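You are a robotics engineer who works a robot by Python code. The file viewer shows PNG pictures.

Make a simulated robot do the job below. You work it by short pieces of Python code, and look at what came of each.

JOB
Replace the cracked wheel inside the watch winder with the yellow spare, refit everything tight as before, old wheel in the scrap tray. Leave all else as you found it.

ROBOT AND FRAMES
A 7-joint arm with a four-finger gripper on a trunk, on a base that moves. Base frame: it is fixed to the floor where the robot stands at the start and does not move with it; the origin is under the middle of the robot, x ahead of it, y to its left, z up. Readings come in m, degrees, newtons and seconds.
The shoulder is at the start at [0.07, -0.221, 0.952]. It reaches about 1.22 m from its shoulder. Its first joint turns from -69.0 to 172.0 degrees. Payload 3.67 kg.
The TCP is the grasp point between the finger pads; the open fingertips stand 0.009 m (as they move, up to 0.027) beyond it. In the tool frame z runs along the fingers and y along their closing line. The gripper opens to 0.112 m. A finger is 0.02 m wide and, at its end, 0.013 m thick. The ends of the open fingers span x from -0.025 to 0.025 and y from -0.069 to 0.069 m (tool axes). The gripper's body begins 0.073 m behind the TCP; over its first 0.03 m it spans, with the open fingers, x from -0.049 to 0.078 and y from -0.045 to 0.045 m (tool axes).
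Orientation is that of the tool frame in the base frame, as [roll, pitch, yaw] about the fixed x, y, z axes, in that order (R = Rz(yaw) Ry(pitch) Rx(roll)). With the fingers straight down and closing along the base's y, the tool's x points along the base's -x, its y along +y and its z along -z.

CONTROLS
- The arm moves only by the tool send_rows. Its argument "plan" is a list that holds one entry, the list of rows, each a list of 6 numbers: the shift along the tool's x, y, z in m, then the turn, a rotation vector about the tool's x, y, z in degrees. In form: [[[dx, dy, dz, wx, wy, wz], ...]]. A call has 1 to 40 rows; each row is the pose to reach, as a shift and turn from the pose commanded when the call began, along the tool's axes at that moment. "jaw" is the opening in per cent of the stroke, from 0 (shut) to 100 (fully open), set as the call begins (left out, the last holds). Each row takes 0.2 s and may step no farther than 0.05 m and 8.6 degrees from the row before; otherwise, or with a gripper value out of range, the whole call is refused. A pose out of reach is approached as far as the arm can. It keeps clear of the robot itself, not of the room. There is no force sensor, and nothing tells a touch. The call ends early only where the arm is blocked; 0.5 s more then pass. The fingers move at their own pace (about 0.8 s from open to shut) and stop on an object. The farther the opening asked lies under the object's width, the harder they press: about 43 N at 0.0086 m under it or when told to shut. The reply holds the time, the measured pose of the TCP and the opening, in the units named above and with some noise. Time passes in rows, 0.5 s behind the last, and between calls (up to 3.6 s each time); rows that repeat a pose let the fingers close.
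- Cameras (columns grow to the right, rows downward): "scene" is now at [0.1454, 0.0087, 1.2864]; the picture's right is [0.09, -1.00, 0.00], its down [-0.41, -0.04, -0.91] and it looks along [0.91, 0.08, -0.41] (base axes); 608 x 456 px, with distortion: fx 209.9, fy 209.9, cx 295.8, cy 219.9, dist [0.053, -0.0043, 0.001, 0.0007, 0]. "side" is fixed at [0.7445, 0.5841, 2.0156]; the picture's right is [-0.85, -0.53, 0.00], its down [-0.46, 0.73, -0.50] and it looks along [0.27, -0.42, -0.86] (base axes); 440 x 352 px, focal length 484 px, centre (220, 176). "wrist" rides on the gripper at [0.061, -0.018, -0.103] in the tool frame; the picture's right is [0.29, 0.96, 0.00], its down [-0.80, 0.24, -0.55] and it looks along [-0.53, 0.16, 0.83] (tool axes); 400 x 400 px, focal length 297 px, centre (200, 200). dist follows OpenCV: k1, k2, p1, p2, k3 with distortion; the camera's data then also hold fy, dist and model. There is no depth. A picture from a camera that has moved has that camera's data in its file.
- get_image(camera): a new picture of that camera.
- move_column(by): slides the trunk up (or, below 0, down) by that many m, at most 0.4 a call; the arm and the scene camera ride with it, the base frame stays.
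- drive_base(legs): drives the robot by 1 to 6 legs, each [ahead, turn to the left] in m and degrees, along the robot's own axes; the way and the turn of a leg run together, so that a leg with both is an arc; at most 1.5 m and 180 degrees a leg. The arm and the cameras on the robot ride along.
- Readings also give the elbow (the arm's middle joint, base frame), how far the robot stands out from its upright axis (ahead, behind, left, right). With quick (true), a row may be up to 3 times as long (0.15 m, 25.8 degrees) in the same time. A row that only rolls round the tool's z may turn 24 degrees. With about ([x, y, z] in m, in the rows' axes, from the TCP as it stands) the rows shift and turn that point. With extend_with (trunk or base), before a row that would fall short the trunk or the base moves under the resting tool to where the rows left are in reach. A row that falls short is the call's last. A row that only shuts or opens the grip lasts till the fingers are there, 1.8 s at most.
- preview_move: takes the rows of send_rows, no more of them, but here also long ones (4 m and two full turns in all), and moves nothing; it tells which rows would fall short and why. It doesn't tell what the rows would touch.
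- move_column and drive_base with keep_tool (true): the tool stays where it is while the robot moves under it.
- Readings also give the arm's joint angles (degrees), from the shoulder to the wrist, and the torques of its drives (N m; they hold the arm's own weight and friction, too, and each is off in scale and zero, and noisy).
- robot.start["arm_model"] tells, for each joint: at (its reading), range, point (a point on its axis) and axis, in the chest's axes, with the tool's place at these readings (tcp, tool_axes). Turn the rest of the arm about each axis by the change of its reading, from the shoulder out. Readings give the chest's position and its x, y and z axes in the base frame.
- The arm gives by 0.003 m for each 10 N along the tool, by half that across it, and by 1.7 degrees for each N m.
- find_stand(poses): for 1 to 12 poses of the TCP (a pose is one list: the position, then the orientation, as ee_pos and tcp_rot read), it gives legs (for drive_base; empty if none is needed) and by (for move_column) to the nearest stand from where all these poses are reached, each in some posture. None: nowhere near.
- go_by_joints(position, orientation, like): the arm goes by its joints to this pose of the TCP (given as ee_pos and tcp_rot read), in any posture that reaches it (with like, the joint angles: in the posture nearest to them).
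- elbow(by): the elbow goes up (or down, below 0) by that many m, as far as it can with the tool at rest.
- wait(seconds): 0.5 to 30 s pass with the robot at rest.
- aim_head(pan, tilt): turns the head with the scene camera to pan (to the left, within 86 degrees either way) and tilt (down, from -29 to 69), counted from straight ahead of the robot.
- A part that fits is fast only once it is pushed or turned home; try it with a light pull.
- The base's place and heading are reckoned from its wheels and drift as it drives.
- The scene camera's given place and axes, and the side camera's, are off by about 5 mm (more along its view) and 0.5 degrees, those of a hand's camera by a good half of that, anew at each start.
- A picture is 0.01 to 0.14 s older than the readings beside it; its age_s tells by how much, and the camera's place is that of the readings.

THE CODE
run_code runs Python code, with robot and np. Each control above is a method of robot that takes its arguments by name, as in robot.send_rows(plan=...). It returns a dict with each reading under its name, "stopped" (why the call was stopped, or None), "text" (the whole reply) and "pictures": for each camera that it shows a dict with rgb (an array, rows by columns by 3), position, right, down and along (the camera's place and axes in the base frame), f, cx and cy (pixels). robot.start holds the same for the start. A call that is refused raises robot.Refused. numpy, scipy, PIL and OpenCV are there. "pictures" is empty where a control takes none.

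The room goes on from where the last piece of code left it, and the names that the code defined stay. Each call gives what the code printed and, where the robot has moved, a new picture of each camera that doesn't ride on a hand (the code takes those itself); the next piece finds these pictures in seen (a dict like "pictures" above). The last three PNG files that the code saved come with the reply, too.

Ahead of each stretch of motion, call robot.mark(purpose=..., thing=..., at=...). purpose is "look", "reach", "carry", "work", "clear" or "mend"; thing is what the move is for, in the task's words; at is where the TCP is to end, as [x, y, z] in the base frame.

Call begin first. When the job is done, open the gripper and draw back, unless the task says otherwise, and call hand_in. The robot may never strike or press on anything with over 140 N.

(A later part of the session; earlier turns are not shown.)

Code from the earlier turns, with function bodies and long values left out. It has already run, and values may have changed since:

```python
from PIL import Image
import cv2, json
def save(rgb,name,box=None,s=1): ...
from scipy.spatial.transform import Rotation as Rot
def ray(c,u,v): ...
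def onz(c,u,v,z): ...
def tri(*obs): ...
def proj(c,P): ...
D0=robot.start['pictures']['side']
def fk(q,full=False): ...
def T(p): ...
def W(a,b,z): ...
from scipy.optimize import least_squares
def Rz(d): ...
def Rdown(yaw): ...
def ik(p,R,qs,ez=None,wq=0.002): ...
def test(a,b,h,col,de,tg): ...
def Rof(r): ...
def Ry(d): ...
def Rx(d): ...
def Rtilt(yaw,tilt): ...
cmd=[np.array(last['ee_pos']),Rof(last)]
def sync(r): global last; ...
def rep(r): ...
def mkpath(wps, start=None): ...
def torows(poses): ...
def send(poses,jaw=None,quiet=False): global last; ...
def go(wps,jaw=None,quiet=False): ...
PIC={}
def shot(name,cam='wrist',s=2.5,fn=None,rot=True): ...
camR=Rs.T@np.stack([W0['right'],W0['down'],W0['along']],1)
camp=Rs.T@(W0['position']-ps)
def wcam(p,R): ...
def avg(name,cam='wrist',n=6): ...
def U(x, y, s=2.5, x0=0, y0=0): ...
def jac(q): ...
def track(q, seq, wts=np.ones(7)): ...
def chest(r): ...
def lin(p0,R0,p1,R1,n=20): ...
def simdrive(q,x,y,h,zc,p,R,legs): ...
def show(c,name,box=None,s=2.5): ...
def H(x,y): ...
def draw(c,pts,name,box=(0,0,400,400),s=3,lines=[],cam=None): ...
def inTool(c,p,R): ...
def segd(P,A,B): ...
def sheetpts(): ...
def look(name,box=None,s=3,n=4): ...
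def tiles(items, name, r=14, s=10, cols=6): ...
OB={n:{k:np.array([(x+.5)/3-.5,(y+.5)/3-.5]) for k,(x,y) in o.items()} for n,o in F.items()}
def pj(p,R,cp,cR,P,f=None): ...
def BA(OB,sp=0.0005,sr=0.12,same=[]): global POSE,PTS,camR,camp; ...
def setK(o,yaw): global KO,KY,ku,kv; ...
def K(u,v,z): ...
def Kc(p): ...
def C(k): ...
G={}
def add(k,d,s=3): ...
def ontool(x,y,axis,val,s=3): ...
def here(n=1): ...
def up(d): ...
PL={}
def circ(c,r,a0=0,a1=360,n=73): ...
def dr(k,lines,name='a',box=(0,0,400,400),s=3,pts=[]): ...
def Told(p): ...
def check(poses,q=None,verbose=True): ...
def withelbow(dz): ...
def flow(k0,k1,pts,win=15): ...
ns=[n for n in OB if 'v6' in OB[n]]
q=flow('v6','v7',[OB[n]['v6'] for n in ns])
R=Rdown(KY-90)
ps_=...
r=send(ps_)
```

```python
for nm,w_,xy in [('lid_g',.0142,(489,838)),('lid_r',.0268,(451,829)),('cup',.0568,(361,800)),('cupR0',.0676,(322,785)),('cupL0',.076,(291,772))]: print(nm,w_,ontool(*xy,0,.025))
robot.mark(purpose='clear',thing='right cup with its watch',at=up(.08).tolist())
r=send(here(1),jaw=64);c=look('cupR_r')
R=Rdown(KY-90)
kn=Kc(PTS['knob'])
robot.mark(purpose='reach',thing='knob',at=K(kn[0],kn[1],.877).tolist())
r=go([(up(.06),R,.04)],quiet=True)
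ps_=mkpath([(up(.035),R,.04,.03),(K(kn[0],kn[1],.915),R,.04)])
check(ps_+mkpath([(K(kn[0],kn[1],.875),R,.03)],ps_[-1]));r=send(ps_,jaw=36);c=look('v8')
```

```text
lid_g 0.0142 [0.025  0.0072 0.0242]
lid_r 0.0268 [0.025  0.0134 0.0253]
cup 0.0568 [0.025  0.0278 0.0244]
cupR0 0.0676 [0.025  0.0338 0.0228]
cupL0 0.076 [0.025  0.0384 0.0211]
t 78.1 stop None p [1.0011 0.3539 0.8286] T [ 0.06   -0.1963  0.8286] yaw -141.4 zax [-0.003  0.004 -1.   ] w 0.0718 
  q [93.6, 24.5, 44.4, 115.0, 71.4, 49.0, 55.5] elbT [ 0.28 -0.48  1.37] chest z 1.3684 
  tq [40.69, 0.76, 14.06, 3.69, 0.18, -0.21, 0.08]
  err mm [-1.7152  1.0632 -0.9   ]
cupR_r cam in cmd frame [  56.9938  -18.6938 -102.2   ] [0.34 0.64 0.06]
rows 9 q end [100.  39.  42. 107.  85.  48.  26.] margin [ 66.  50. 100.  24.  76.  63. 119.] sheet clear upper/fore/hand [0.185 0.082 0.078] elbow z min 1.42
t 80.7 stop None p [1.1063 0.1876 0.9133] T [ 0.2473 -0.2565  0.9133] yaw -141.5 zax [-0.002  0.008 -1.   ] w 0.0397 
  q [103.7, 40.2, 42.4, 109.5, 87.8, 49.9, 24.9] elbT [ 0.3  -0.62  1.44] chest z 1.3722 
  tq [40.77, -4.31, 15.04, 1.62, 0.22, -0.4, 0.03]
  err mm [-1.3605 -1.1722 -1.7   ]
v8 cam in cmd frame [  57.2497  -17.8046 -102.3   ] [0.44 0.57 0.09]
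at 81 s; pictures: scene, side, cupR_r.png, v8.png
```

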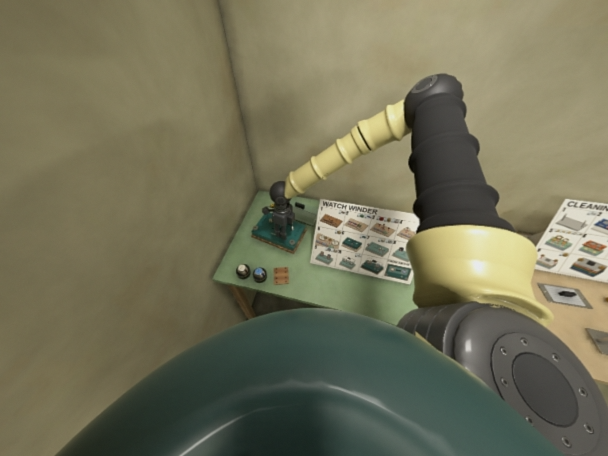

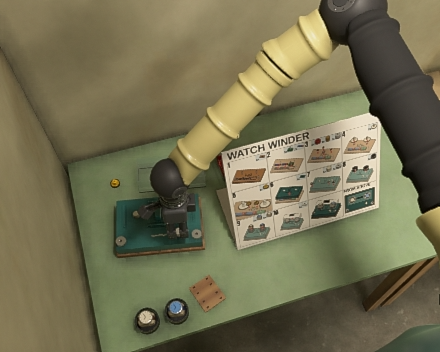

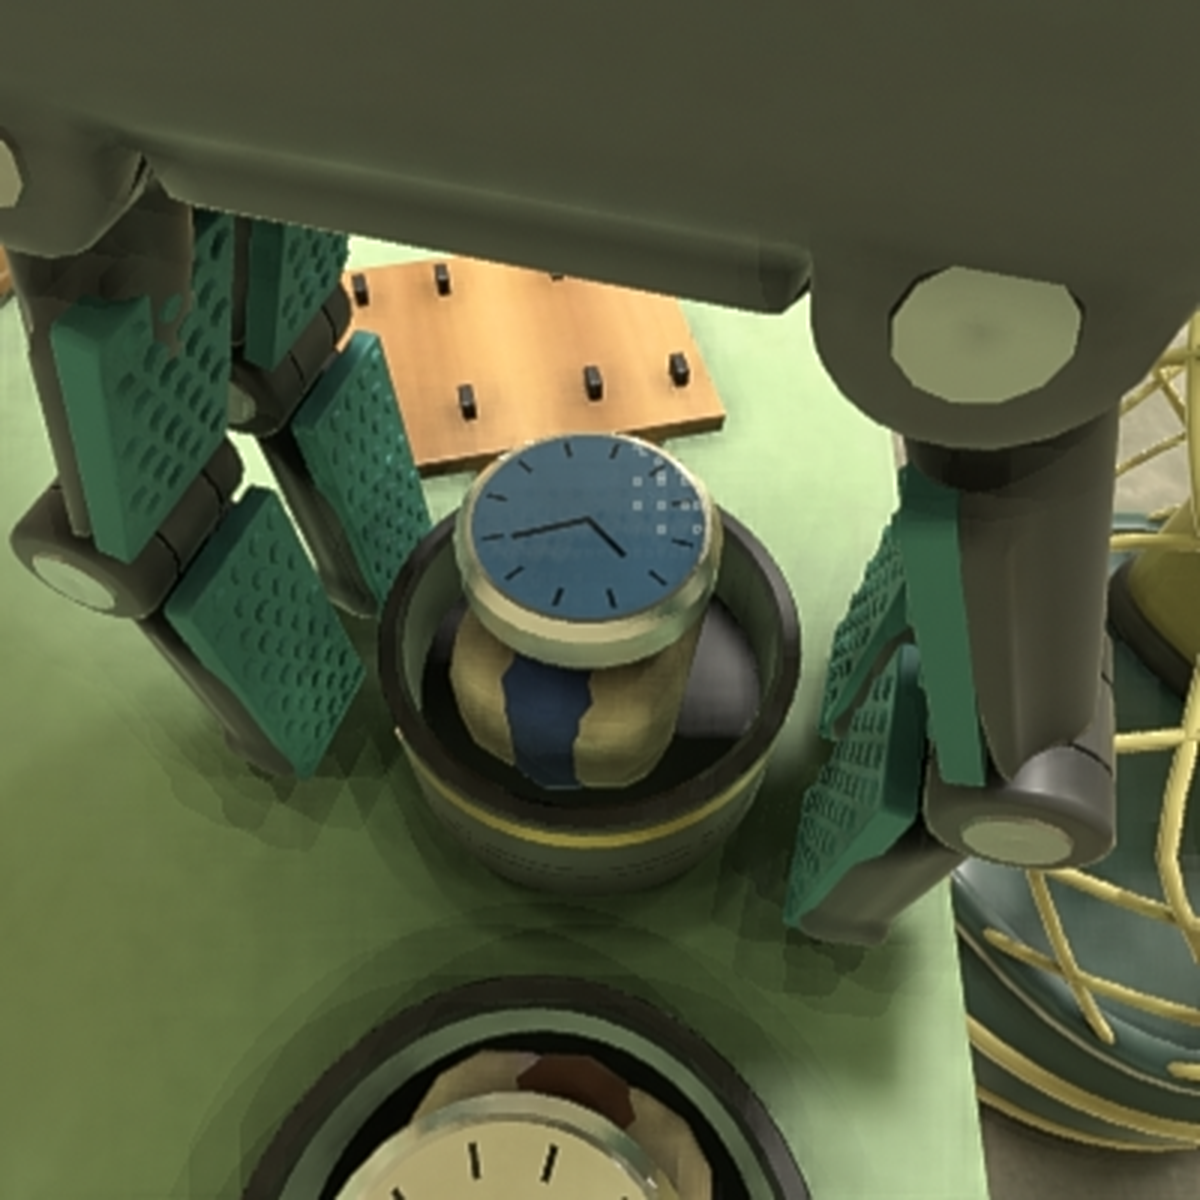

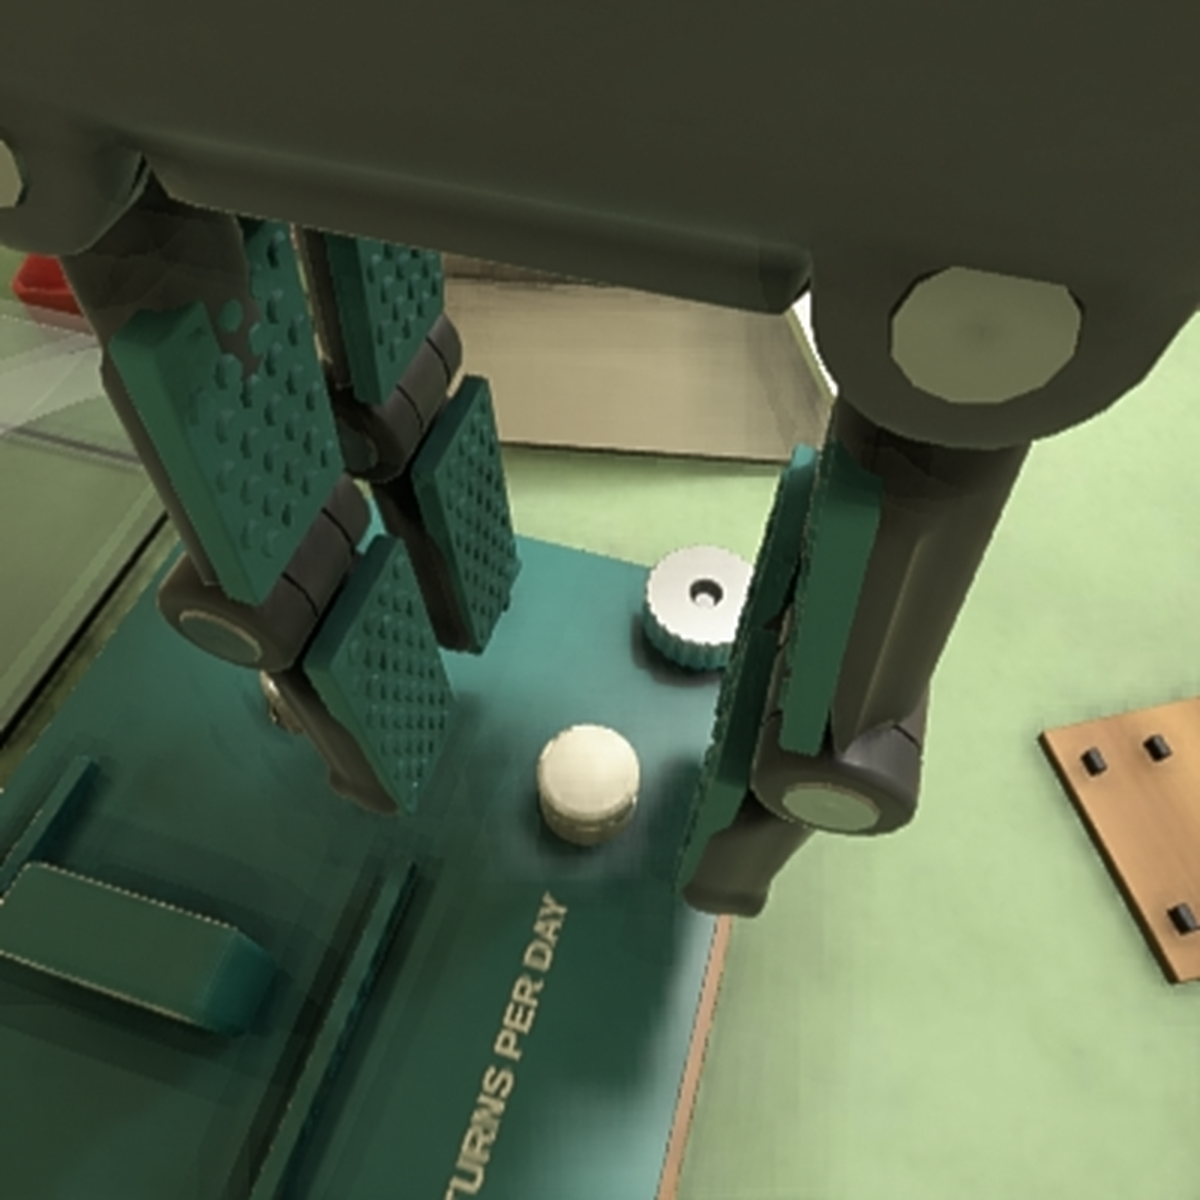

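```python
add('v8',dict(knob=(589,770),nutR=(705,592),plate=(1041,733)))
add('cupR_0',dict(wB=(585,517),cBR=(435,437),shB=(436,402),nutR=(1097,594)))
add('cupR_g',dict(nutR=(1099,595),wB=(586,517)))
SAME=[('nutL','nutR'),('wW','wB'),('hBL','hBR'),('hFL','hBL'),('hFR','hBR'),('cBL','cBR'),('tBR','tBL'),('tFR','tFL'),('tFR','tBR')]
import io,contextlib
def BAq(names=[]):
    b=io.StringIO()
    with contextlib.redirect_stdout(b): BA(OB,same=SAME)
    L=b.getvalue().splitlines();print(L[0])
    for l in L[1:]:
        if l.split()[0] in names: print(l)
    for n in names:
        if n in PTS: print(n,'K',Kc(PTS[n]))
BAq(['v6','v7','v8','cupR_0','cupR_g','knob','nutR','nutL','wB','wW'])
kn=PTS['knob'];nr=PTS['nutR']
dr('v8',[circ(kn,.009),circ(kn-[0,0,.013],.009),circ(nr,.013),circ(nr-[0,0,.0145],.013)],'a',(160,170,270,300),10)
```

```text
cost 37.468245721039565 n 292 cam [ 1.8203 -2.7287 -0.7499] [-0.0979 -0.3398 -0.0541] fing [ 0.0554 -0.0017 -0.0633]
cupR_0 [ 0.08  0.07 -0.08] [ 0.03  0.03 -0.02]
cupR_g [ 0.17 -0.12 -0.08] [-0.    0.02  0.02]
v6 [ 0.59 -0.16 -0.07] [-0.   -0.06  0.05]
v7 [ 0.1   0.25 -0.02] [-0.02 -0.02  0.01]
v8 [ 0.08  0.27 -0.25] [-0.    0.    0.03]
nutL [ 0.266  -0.1061  0.8627] [0.2, 0.1, 0.3, 0.3, 0.5]
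nutR [ 0.2266 -0.2975  0.8627] [0.3, 0.1, 0.1, 0.4, 0.4, 0.1, 0.1]
knob [ 0.2474 -0.2551  0.8628] [0.2, 0.2, 0.7, 0.3, 0.1]
wW [ 0.3319 -0.1606  0.9015] [0.2, 0.4, 0.2, 0.6, 0.1, 0.5]
wB [ 0.3088 -0.2741  0.9018] [0.4, 0.2, 0.1, 0.5, 0.1, 0.1, 0.5, 0.2, 0.1]
knob K [-0.0638 -0.0526  0.8628]
nutR K [-0.0757 -0.0982  0.8627]
nutL K [-0.0754  0.0971  0.8627]
wB K [ 0.0001 -0.0589  0.9018]
wW K [0.     0.057  0.9015]
at 81 s; pictures: a.png
```

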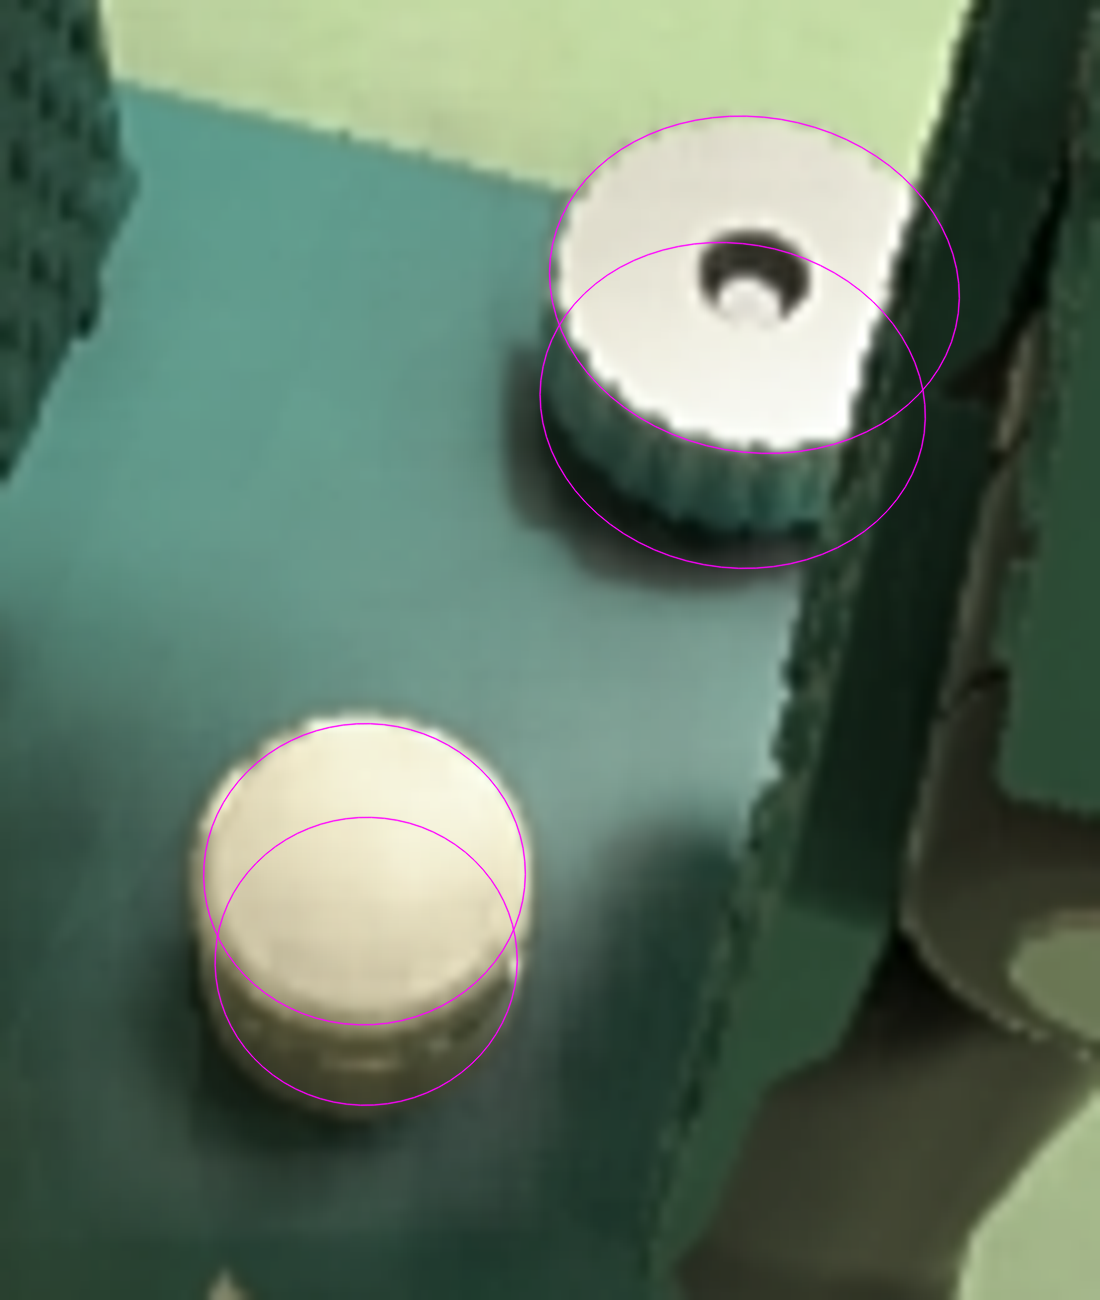

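```python
R=Rdown(KY-90);kn=Kc(PTS['knob'])
G['knob']=(K(kn[0],kn[1],.877),R)
robot.mark(purpose='reach',thing='knob',at=G['knob'][0].tolist())
r=go([(*G['knob'],.014)],jaw=26);c=look('knob_0',(100,130,300,330),5)
r=send(here(1),jaw=7);c=look('knob_g',(100,130,300,330),5)
robot.mark(purpose='work',thing='knob: pull off its shaft',at=up(.02).tolist())
r=go([(up(.008),R,.004),(up(.02),R,.008)]);c=look('knob_u',(100,130,300,330),5)
```

```text
t 81.8 stop None p [1.1065 0.1876 0.8762] T [ 0.2475 -0.2564  0.8762] yaw -141.5 zax [-0.007 -0.003 -1.   ] w 0.029 
  q [99.9, 38.8, 42.4, 107.0, 85.5, 48.6, 25.9] elbT [ 0.3  -0.61  1.42] chest z 1.3737 
  tq [42.39, -1.86, 14.77, 1.67, 0.22, -0.35, 0.14]
  err mm [-0.7385 -1.0374 -0.8   ]
knob_0 cam in cmd frame [  59.4282  -17.7737 -102.6   ] [0.33 0.14 0.05]
t 82.9 stop None p [1.1066 0.189  0.876 ] T [ 0.2467 -0.2553  0.876 ] yaw -141.4 zax [ 0.002 -0.005 -1.   ] w 0.0152 
  q [100.1, 38.8, 42.2, 107.3, 84.7, 48.5, 26.6] elbT [ 0.3  -0.61  1.42] chest z 1.3736 
  tq [41.34, -1.53, 14.5, 0.71, 0.12, -0.47, 0.01]
  err mm [-0.6385  0.3626 -1.    ]
knob_g cam in cmd frame [  58.2078  -19.7713 -102.7   ] [-0.18  0.41  0.02]
t 84.3 stop None p [1.1061 0.1883 0.8968] T [ 0.2467 -0.2561  0.8968] yaw -141.4 zax [ 0.002 -0.005 -1.   ] w 0.0152 
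  q [101.9, 39.6, 42.4, 108.6, 85.8, 49.5, 26.1] elbT [ 0.3  -0.61  1.43] chest z 1.3737 
  tq [41.38, -2.61, 15.12, -0.33, 0.31, -0.29, -0.03]
  err mm [-1.1385 -0.3374 -0.2   ]
knob_u cam in cmd frame [  57.6463  -19.0679 -104.3   ] [-0.18  0.42  0.06]
at 84 s; pictures: scene, side, knob_0.png, knob_g.png, knob_u.png
```

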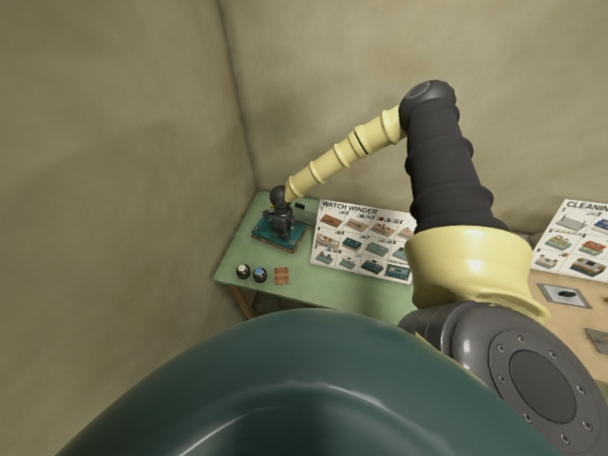

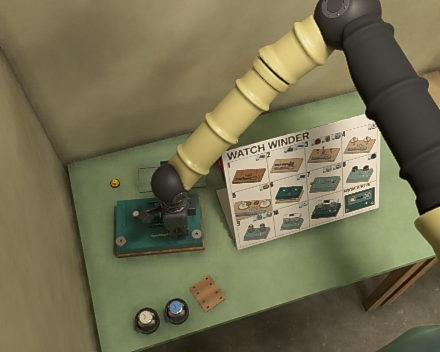

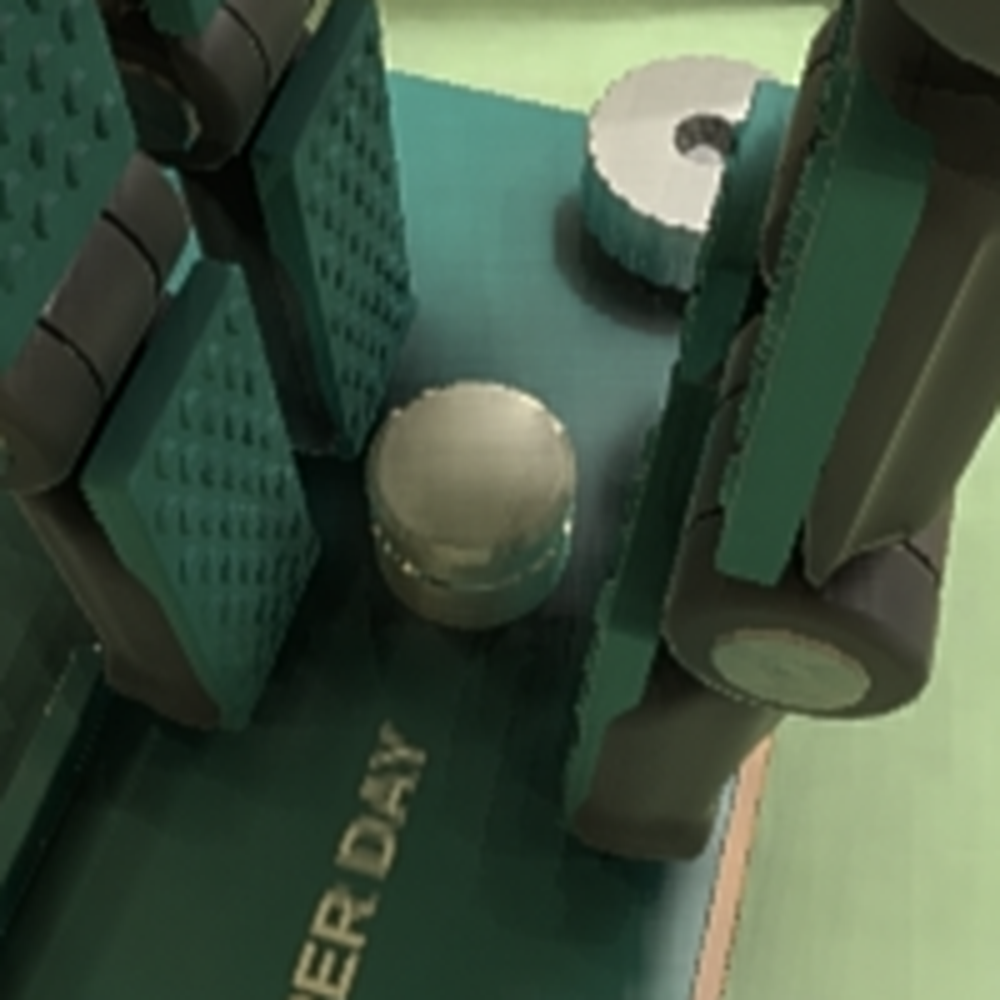

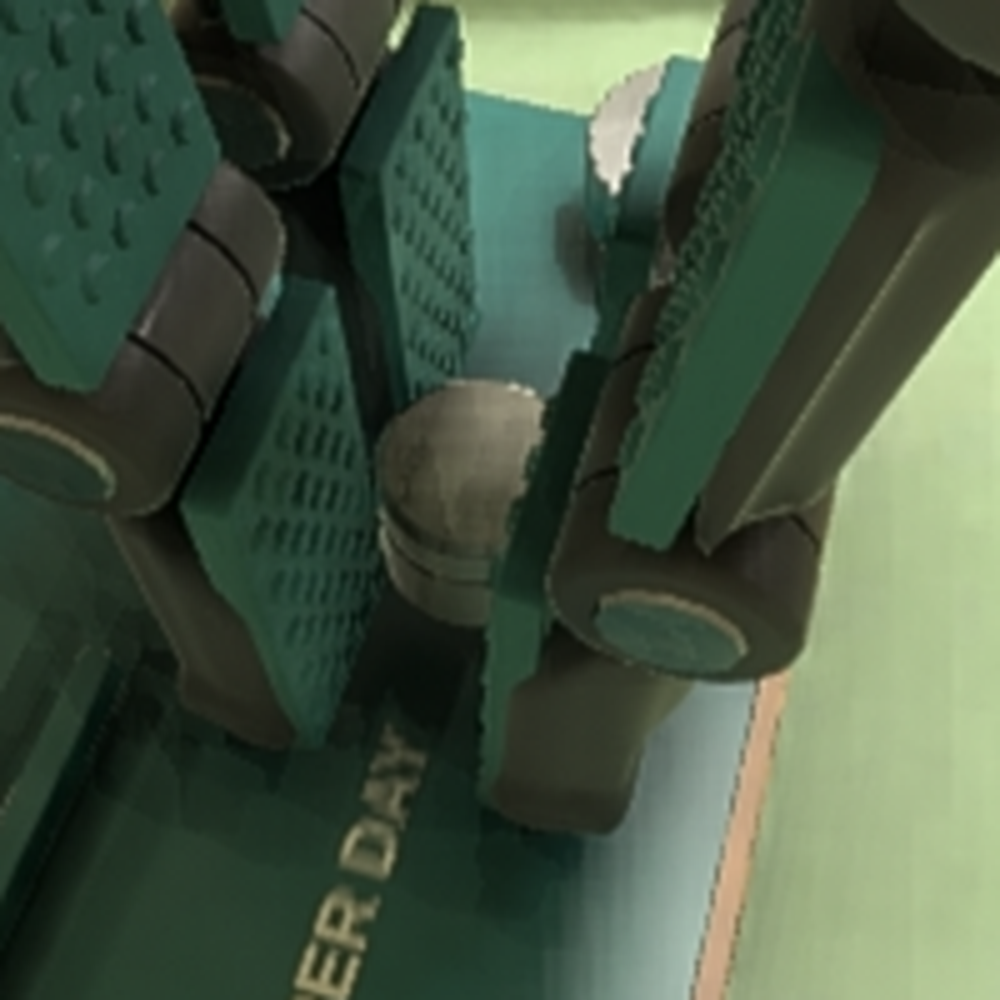

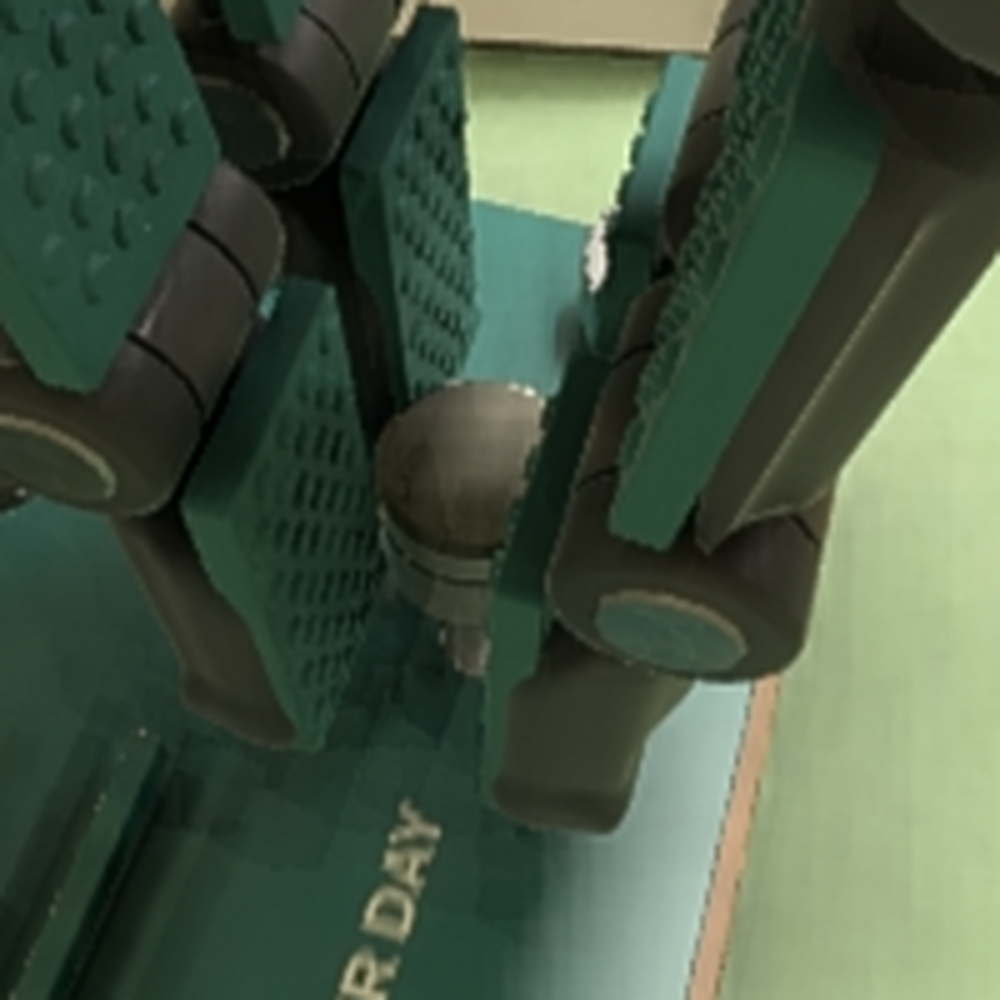

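```python
R=Rdown(KY-90)
PL['knob']=(W(.158,-.228,.8275),R)
robot.mark(purpose='carry',thing='knob',at=PL['knob'][0].tolist())
ps_=mkpath([(up(.015),R,.02,.01),(W(.158,-.228,.912),R,.035,.025),(W(.158,-.228,.84),R,.03),(*PL['knob'],.007)])
check(ps_);r=send(ps_);c=look('knob_p',(100,130,300,330),5)
```

```text
rows 9 q end [ 95.  32.  42. 110.  76.  47.  41.] margin [ 67.  55. 103.  29.  77.  65. 131.] sheet clear upper/fore/hand [0.147 0.102 0.078] elbow z min 1.39
t 86.7 stop None p [1.0546 0.2674 0.8279] T [ 0.1565 -0.2284  0.8279] yaw -141.5 zax [-0.003 -0.002 -1.   ] w 0.0152 
  q [95.7, 31.9, 42.3, 110.6, 76.7, 46.8, 41.3] elbT [ 0.3  -0.54  1.38] chest z 1.3664 
  tq [41.67, -0.8, 13.57, 2.76, 0.18, -0.36, 0.03]
  err mm [-1.407   0.6482  0.4   ]
knob_p cam in cmd frame [  57.5072  -17.8811 -103.3   ] [0.16 0.36 0.09]
at 87 s; pictures: scene, side, knob_p.png
```

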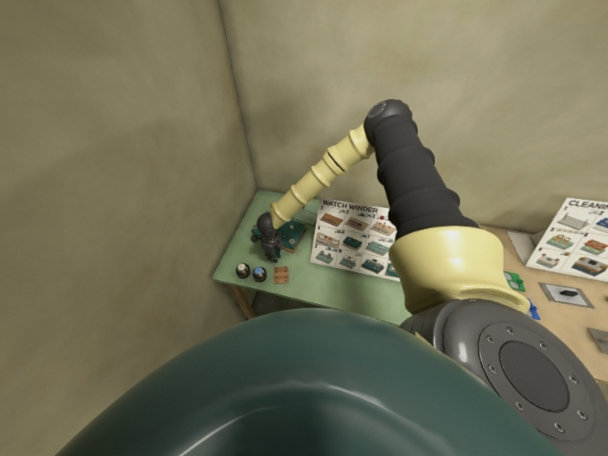

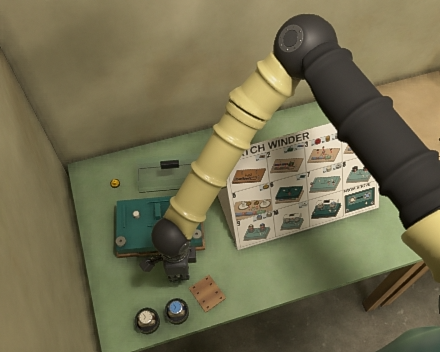

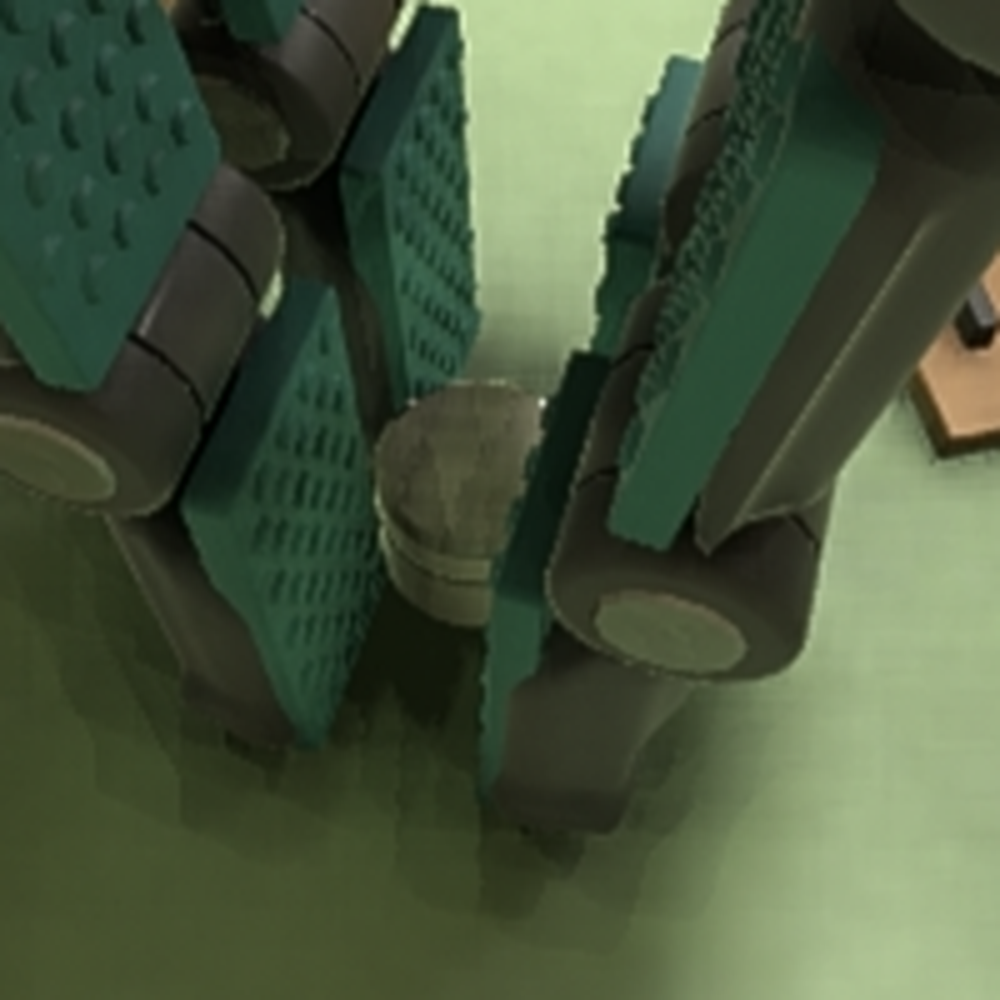

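```python
robot.mark(purpose='clear',thing='knob',at=up(.05).tolist())
r=send(here(1),jaw=27);c=look('knob_r',(100,130,300,330),5)
d=avg('s1','side',6);h=avg('h2','scene',6)
# side camera into the present frame
def refit(c,P,uv):
    def mk(x):
        M=Rot.from_rotvec(x[3:]).as_matrix();e=dict(c);e['position']=c['position']+x[:3]
        for k in('right','down','along'): e[k]=M@c[k]
        return e
    s=least_squares(lambda x:np.r_[(proj(mk(x),P)-uv).ravel()/.4,x[:3]/.02,x[3:]/.015],np.zeros(6));print(s.x,s.fun[:-6].round(1));return mk(s.x)
P=np.array([PTS['nutL'],PTS['nutR'],PTS['knob'],PTS['wW'],PTS['wB'],PTS['yel']])
uv=(np.array([(184,486),(639,442),(532,427),(262,279),(527,254),(150,128)])+.5)/6-.5+[90,160]
SC=refit(D0,P,uv);SC['rgb']=d['rgb']
def drawF(c,lines,name,box,s,pts=[]):
    im=Image.fromarray(c['rgb']).crop(box);im=np.array(im.resize((int(im.width*s),int(im.height*s)),Image.BICUBIC))
    px=lambda P:(proj(c,np.array(P,float))-box[:2]+.5)*s-.5
    for L in lines: cv2.polylines(im,[(px(L)*16).round().astype(np.int32)],False,(255,0,255),1,cv2.LINE_AA,4)
    if len(pts):
        for x,y in px(pts): cv2.drawMarker(im,(int(round(x)),int(round(y))),(255,0,0),cv2.MARKER_CROSS,10,1)
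    Image.fromarray(im).save(name+'.png')
p,R=cmd
drawF(SC,[circ(up(.11),r_) for r_ in (.07,.08,.09)],'a',(115,205,235,325),8,[p+R@camp,up(.2215)])
drawF(h,[circ(up(.11),r_) for r_ in (.07,.08,.09)],'b',(230,200,310,280),12,[p+R@camp,up(.2215)])
```

```text
t 87.3 stop None p [1.0547 0.267  0.8284] T [ 0.1568 -0.2286  0.8284] yaw -141.4 zax [-0.001 -0.001 -1.   ] w 0.0305 
  q [95.7, 32.0, 42.3, 110.7, 76.7, 46.7, 41.3] elbT [ 0.3  -0.54  1.38] chest z 1.3664 
  tq [41.38, -0.44, 13.25, 1.99, 0.12, -0.19, 0.04]
  err mm [-1.307   0.2482  0.9   ]
knob_r cam in cmd frame [  57.1953  -17.4903 -103.8   ] [0.16 0.46 0.08]
[-0.011  -0.0226  0.0052 -0.003  -0.0062  0.0076] [ 0.3 -0.3 -0.4 -0.  -0.4 -0.1 -0.   0.2  1.2 -0.  -0.7  0.3]
at 87 s; pictures: scene, side, knob_r.png, a.png, b.png
```

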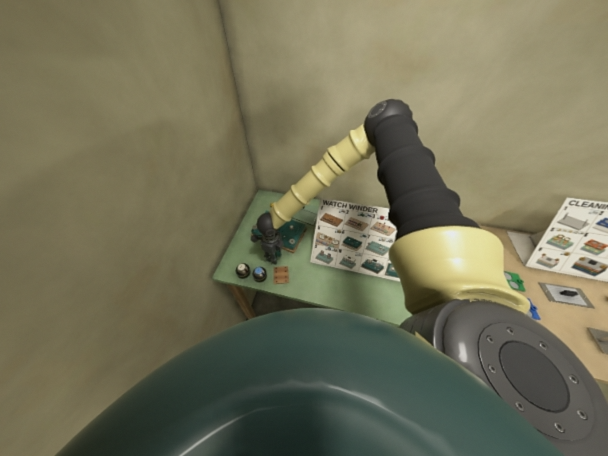

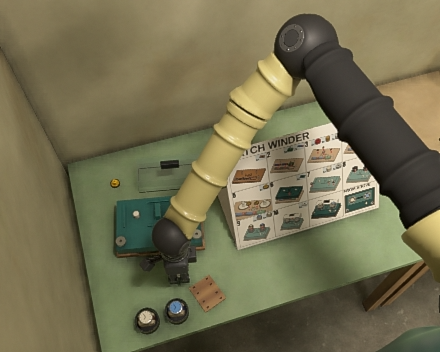

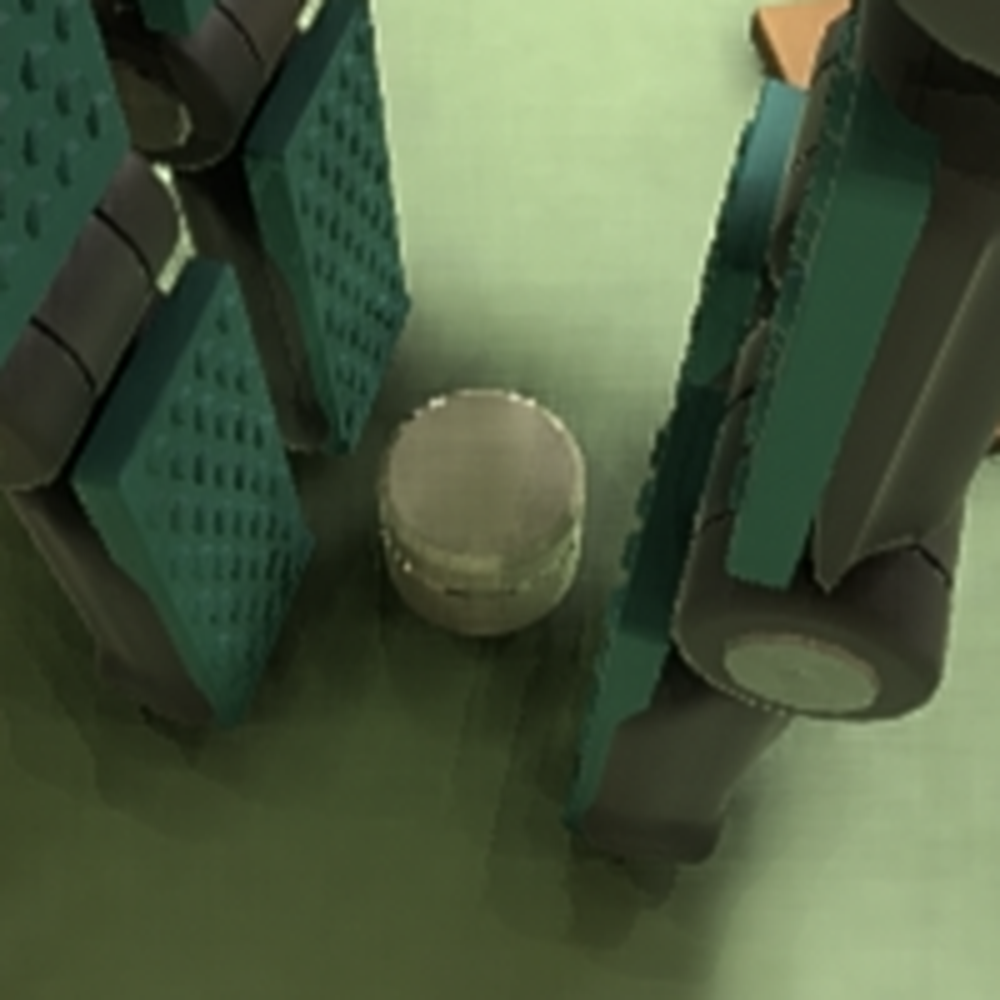

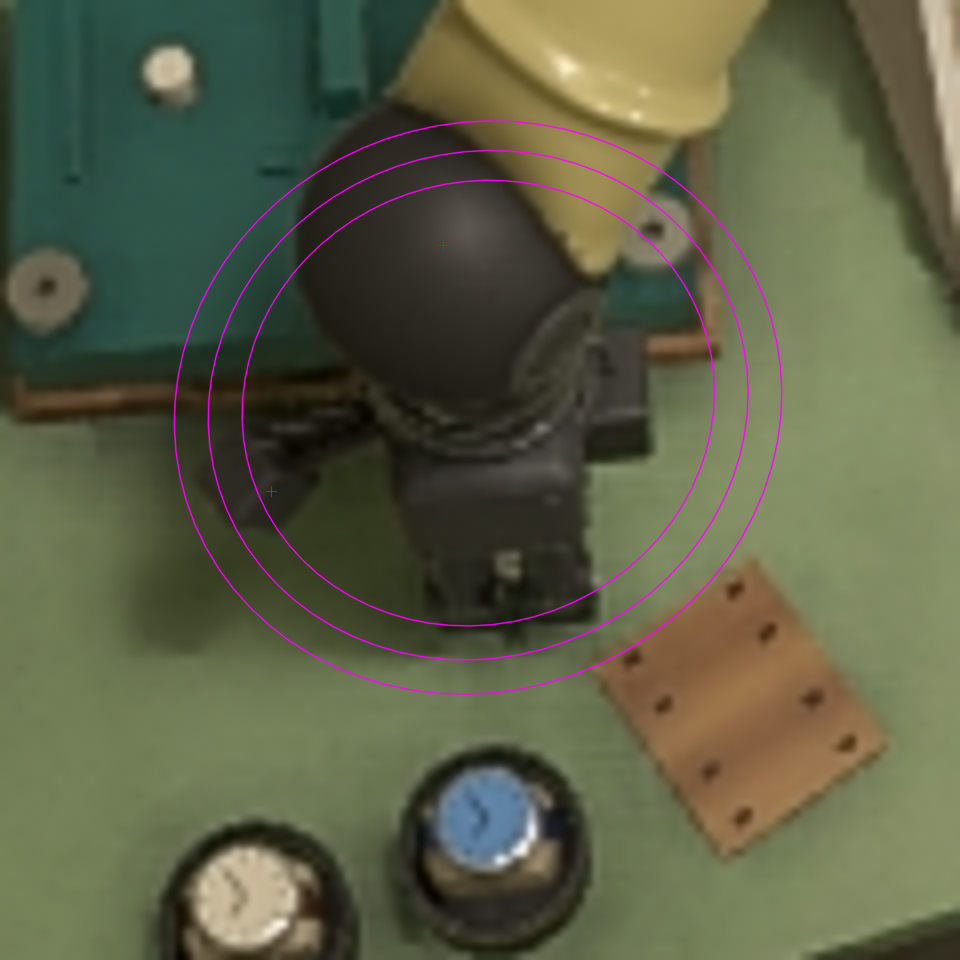

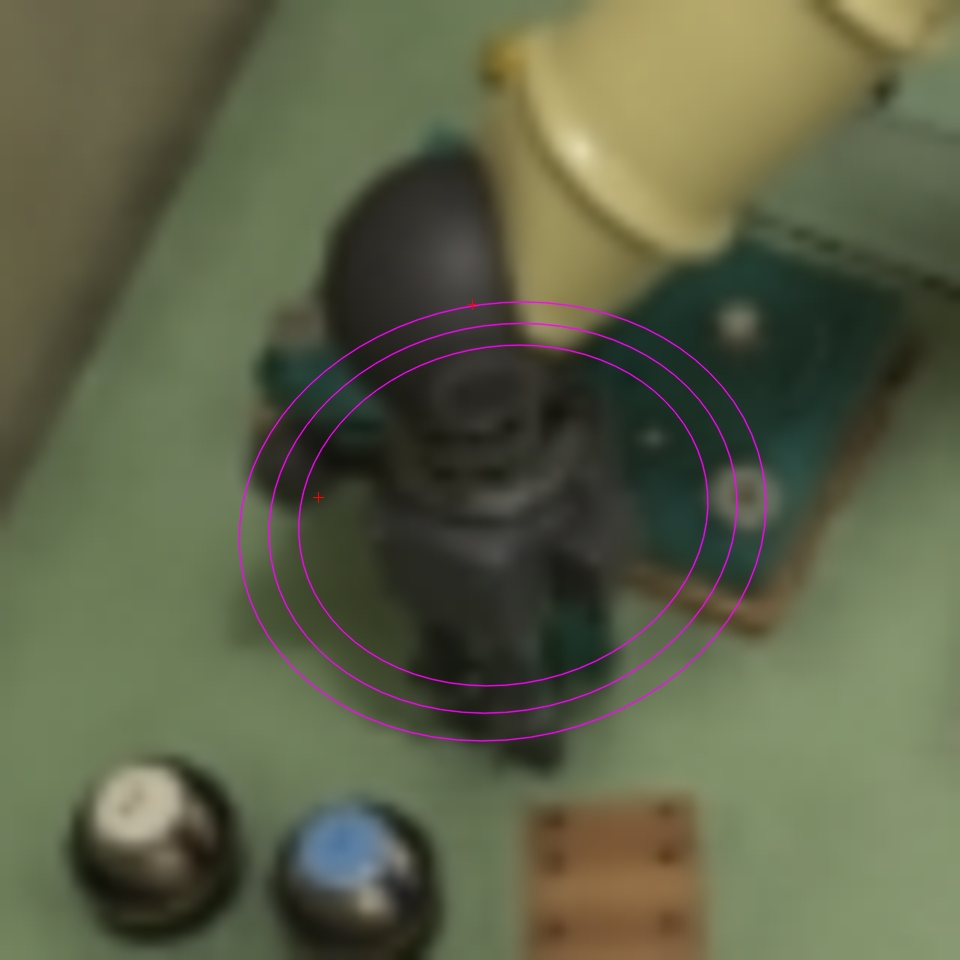

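```python
def mkyaw(wps,y0):
    # like mkpath, but with the hand's heading counted on through 180 degrees: wps (p,yaw,step[,blend]) 
    out=[];p0=cmd[0]
    for w in wps:
        n=int(abs(w[1]-y0)//170)+1
        for k in range(1,n+1): out.append((p0+(np.array(w[0])-p0)*k/n,Rdown(y0+(w[1]-y0)*k/n),w[2],(w[3] if len(w)>3 and k==n else 0)))
        p0=np.array(w[0]);y0=w[1]
    return mkpath(out)
YAW=KY-90
def goy(wps,jaw=None,chk=True,quiet=False):
    global YAW
    ps_=mkyaw(wps,YAW)
    if chk: check(ps_)
    r=send(ps_,jaw,quiet);YAW=wps[-1][1];return r
nR=PTS['nutR'].copy();nL=PTS['nutL'].copy()
def at(p,z): return np.array([p[0],p[1],z])
robot.mark(purpose='reach',thing='right thumb nut',at=at(nR,.8775).tolist())
r=goy([(up(.035),YAW,.025,.01),(up(.09),YAW-25,.035,.03),(at(nR,.91),-265,.035)],jaw=35);c=look('v9')
```

```text
rows 18 q end [100.  48.  48. 115.  81.  56. 151.] margin [68. 55. 99. 28. 82. 59. 21.] sheet clear upper/fore/hand [0.157 0.088 0.031] elbow z min 1.39
t 91.4 stop None p [1.0625 0.1684 0.9098] T [ 0.226  -0.2993  0.9098] yaw 95.2 zax [-0.002  0.003 -1.   ] w 0.0395 
  q [99.5, 47.9, 47.9, 115.1, 80.2, 55.6, 150.7] elbT [ 0.3  -0.69  1.41] chest z 1.3699 
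  tq [38.09, -2.73, 16.28, 2.37, 0.19, -0.26, -0.07]
  err mm [-1.6669 -1.0486 -0.2   ]
v9 cam in cmd frame [  64.0404  -16.6148 -103.6   ] [ 0.09  0.22 -0.28]
at 91 s; pictures: scene, side, v9.png
```

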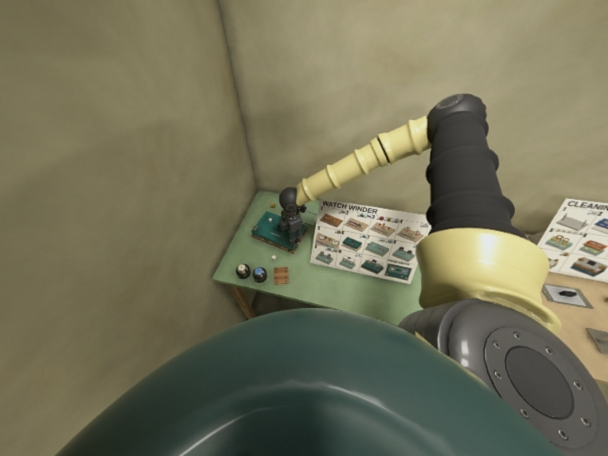

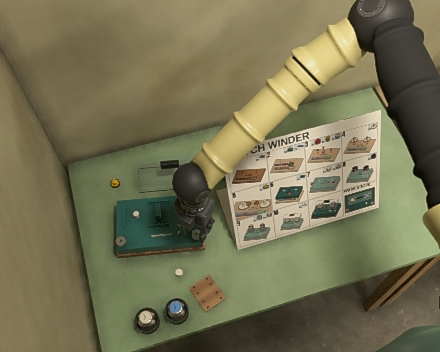

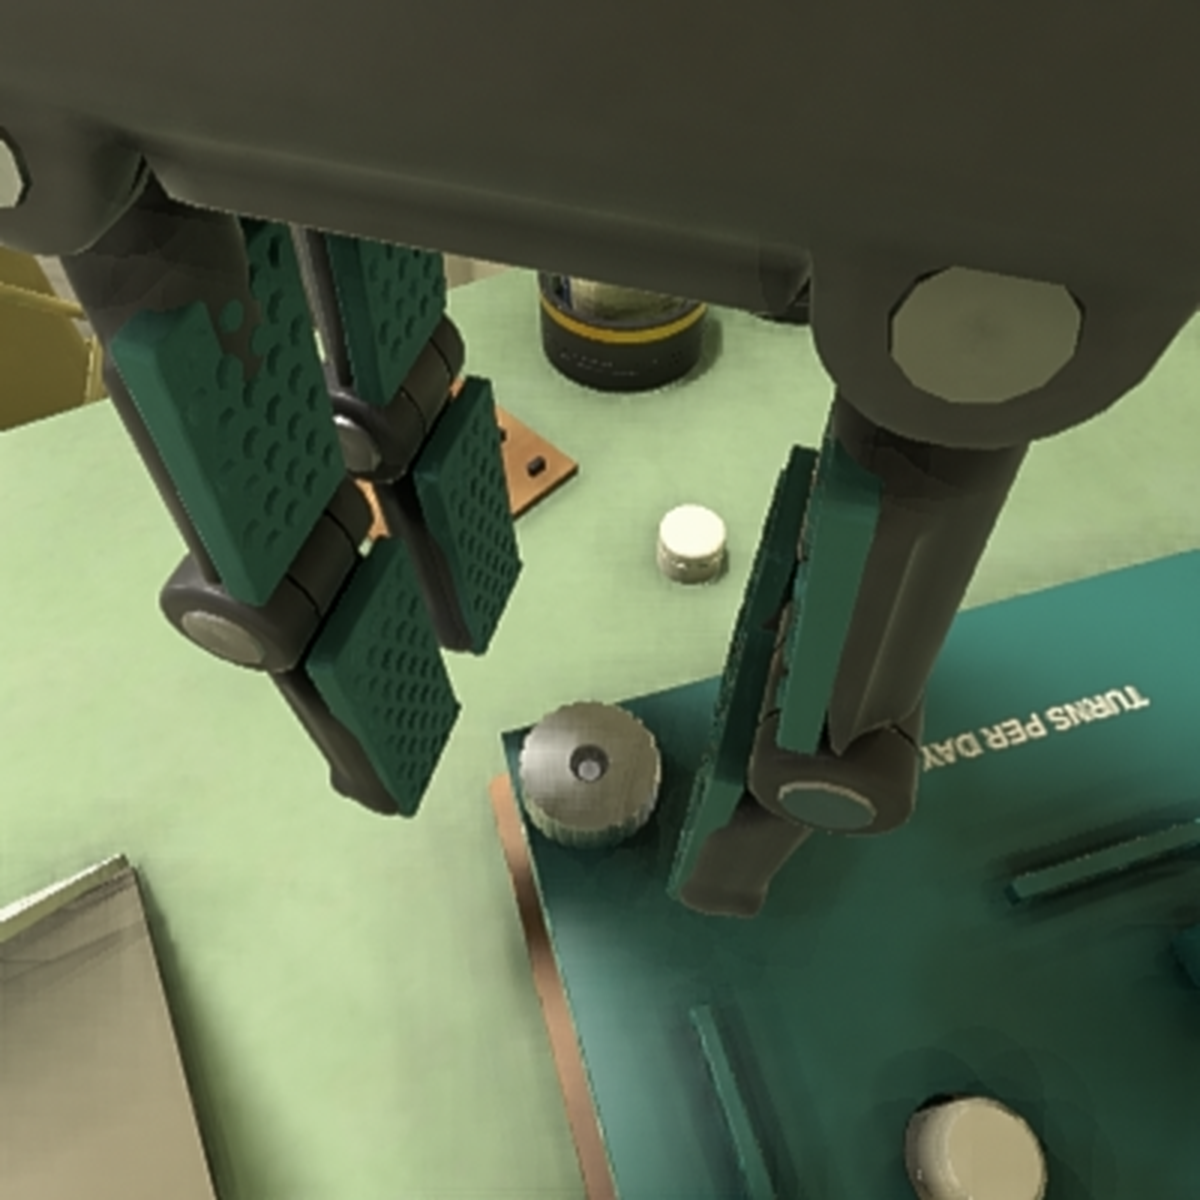

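```python
print(pj(*cmd,camp,camR,PTS['nutR'])*3+1)
add('v9',dict(nutR=(588,761),cFR=(501,733)))
add('v2',dict(cFR=(787,899)))
BAq(['v9','v8','nutR','nutL','knob','cFR'])
dr('v9',[circ(PTS['nutR'],.013),circ(PTS['nutR'],.0033),circ(PTS['nutR']-[0,0,.01],.013)],'a',(160,220,240,300),12)
```

```text
[[587.6569 763.3531]]
cost 37.6612890246934 n 304 cam [ 1.9092 -2.7708 -0.8996] [-0.1025 -0.3396 -0.0518] fing [ 0.1341  0.0047 -0.0485]
v8 [ 0.06  0.29 -0.25] [-0.    0.    0.03]
v9 [ 0.05 -0.15 -0.06] [-0.01 -0.    0.  ]
nutL [ 0.266  -0.106   0.8628] [0.2, 0.1, 0.3, 0.3, 0.5]
nutR [ 0.2266 -0.2974  0.8629] [0.3, 0.1, 0.1, 0.4, 0.4, 0.1, 0.1, 0.1]
knob [ 0.2474 -0.255   0.863 ] [0.2, 0.2, 0.7, 0.3, 0.1]
cFR [ 0.2067 -0.3071  0.8478] [0.1, 0.1]
nutR K [-0.0758 -0.0981  0.8629]
nutL K [-0.0754  0.0972  0.8628]
knob K [-0.0639 -0.0525  0.863 ]
cFR K [-0.0933 -0.1117  0.8478]
at 91 s; pictures: a.png
```

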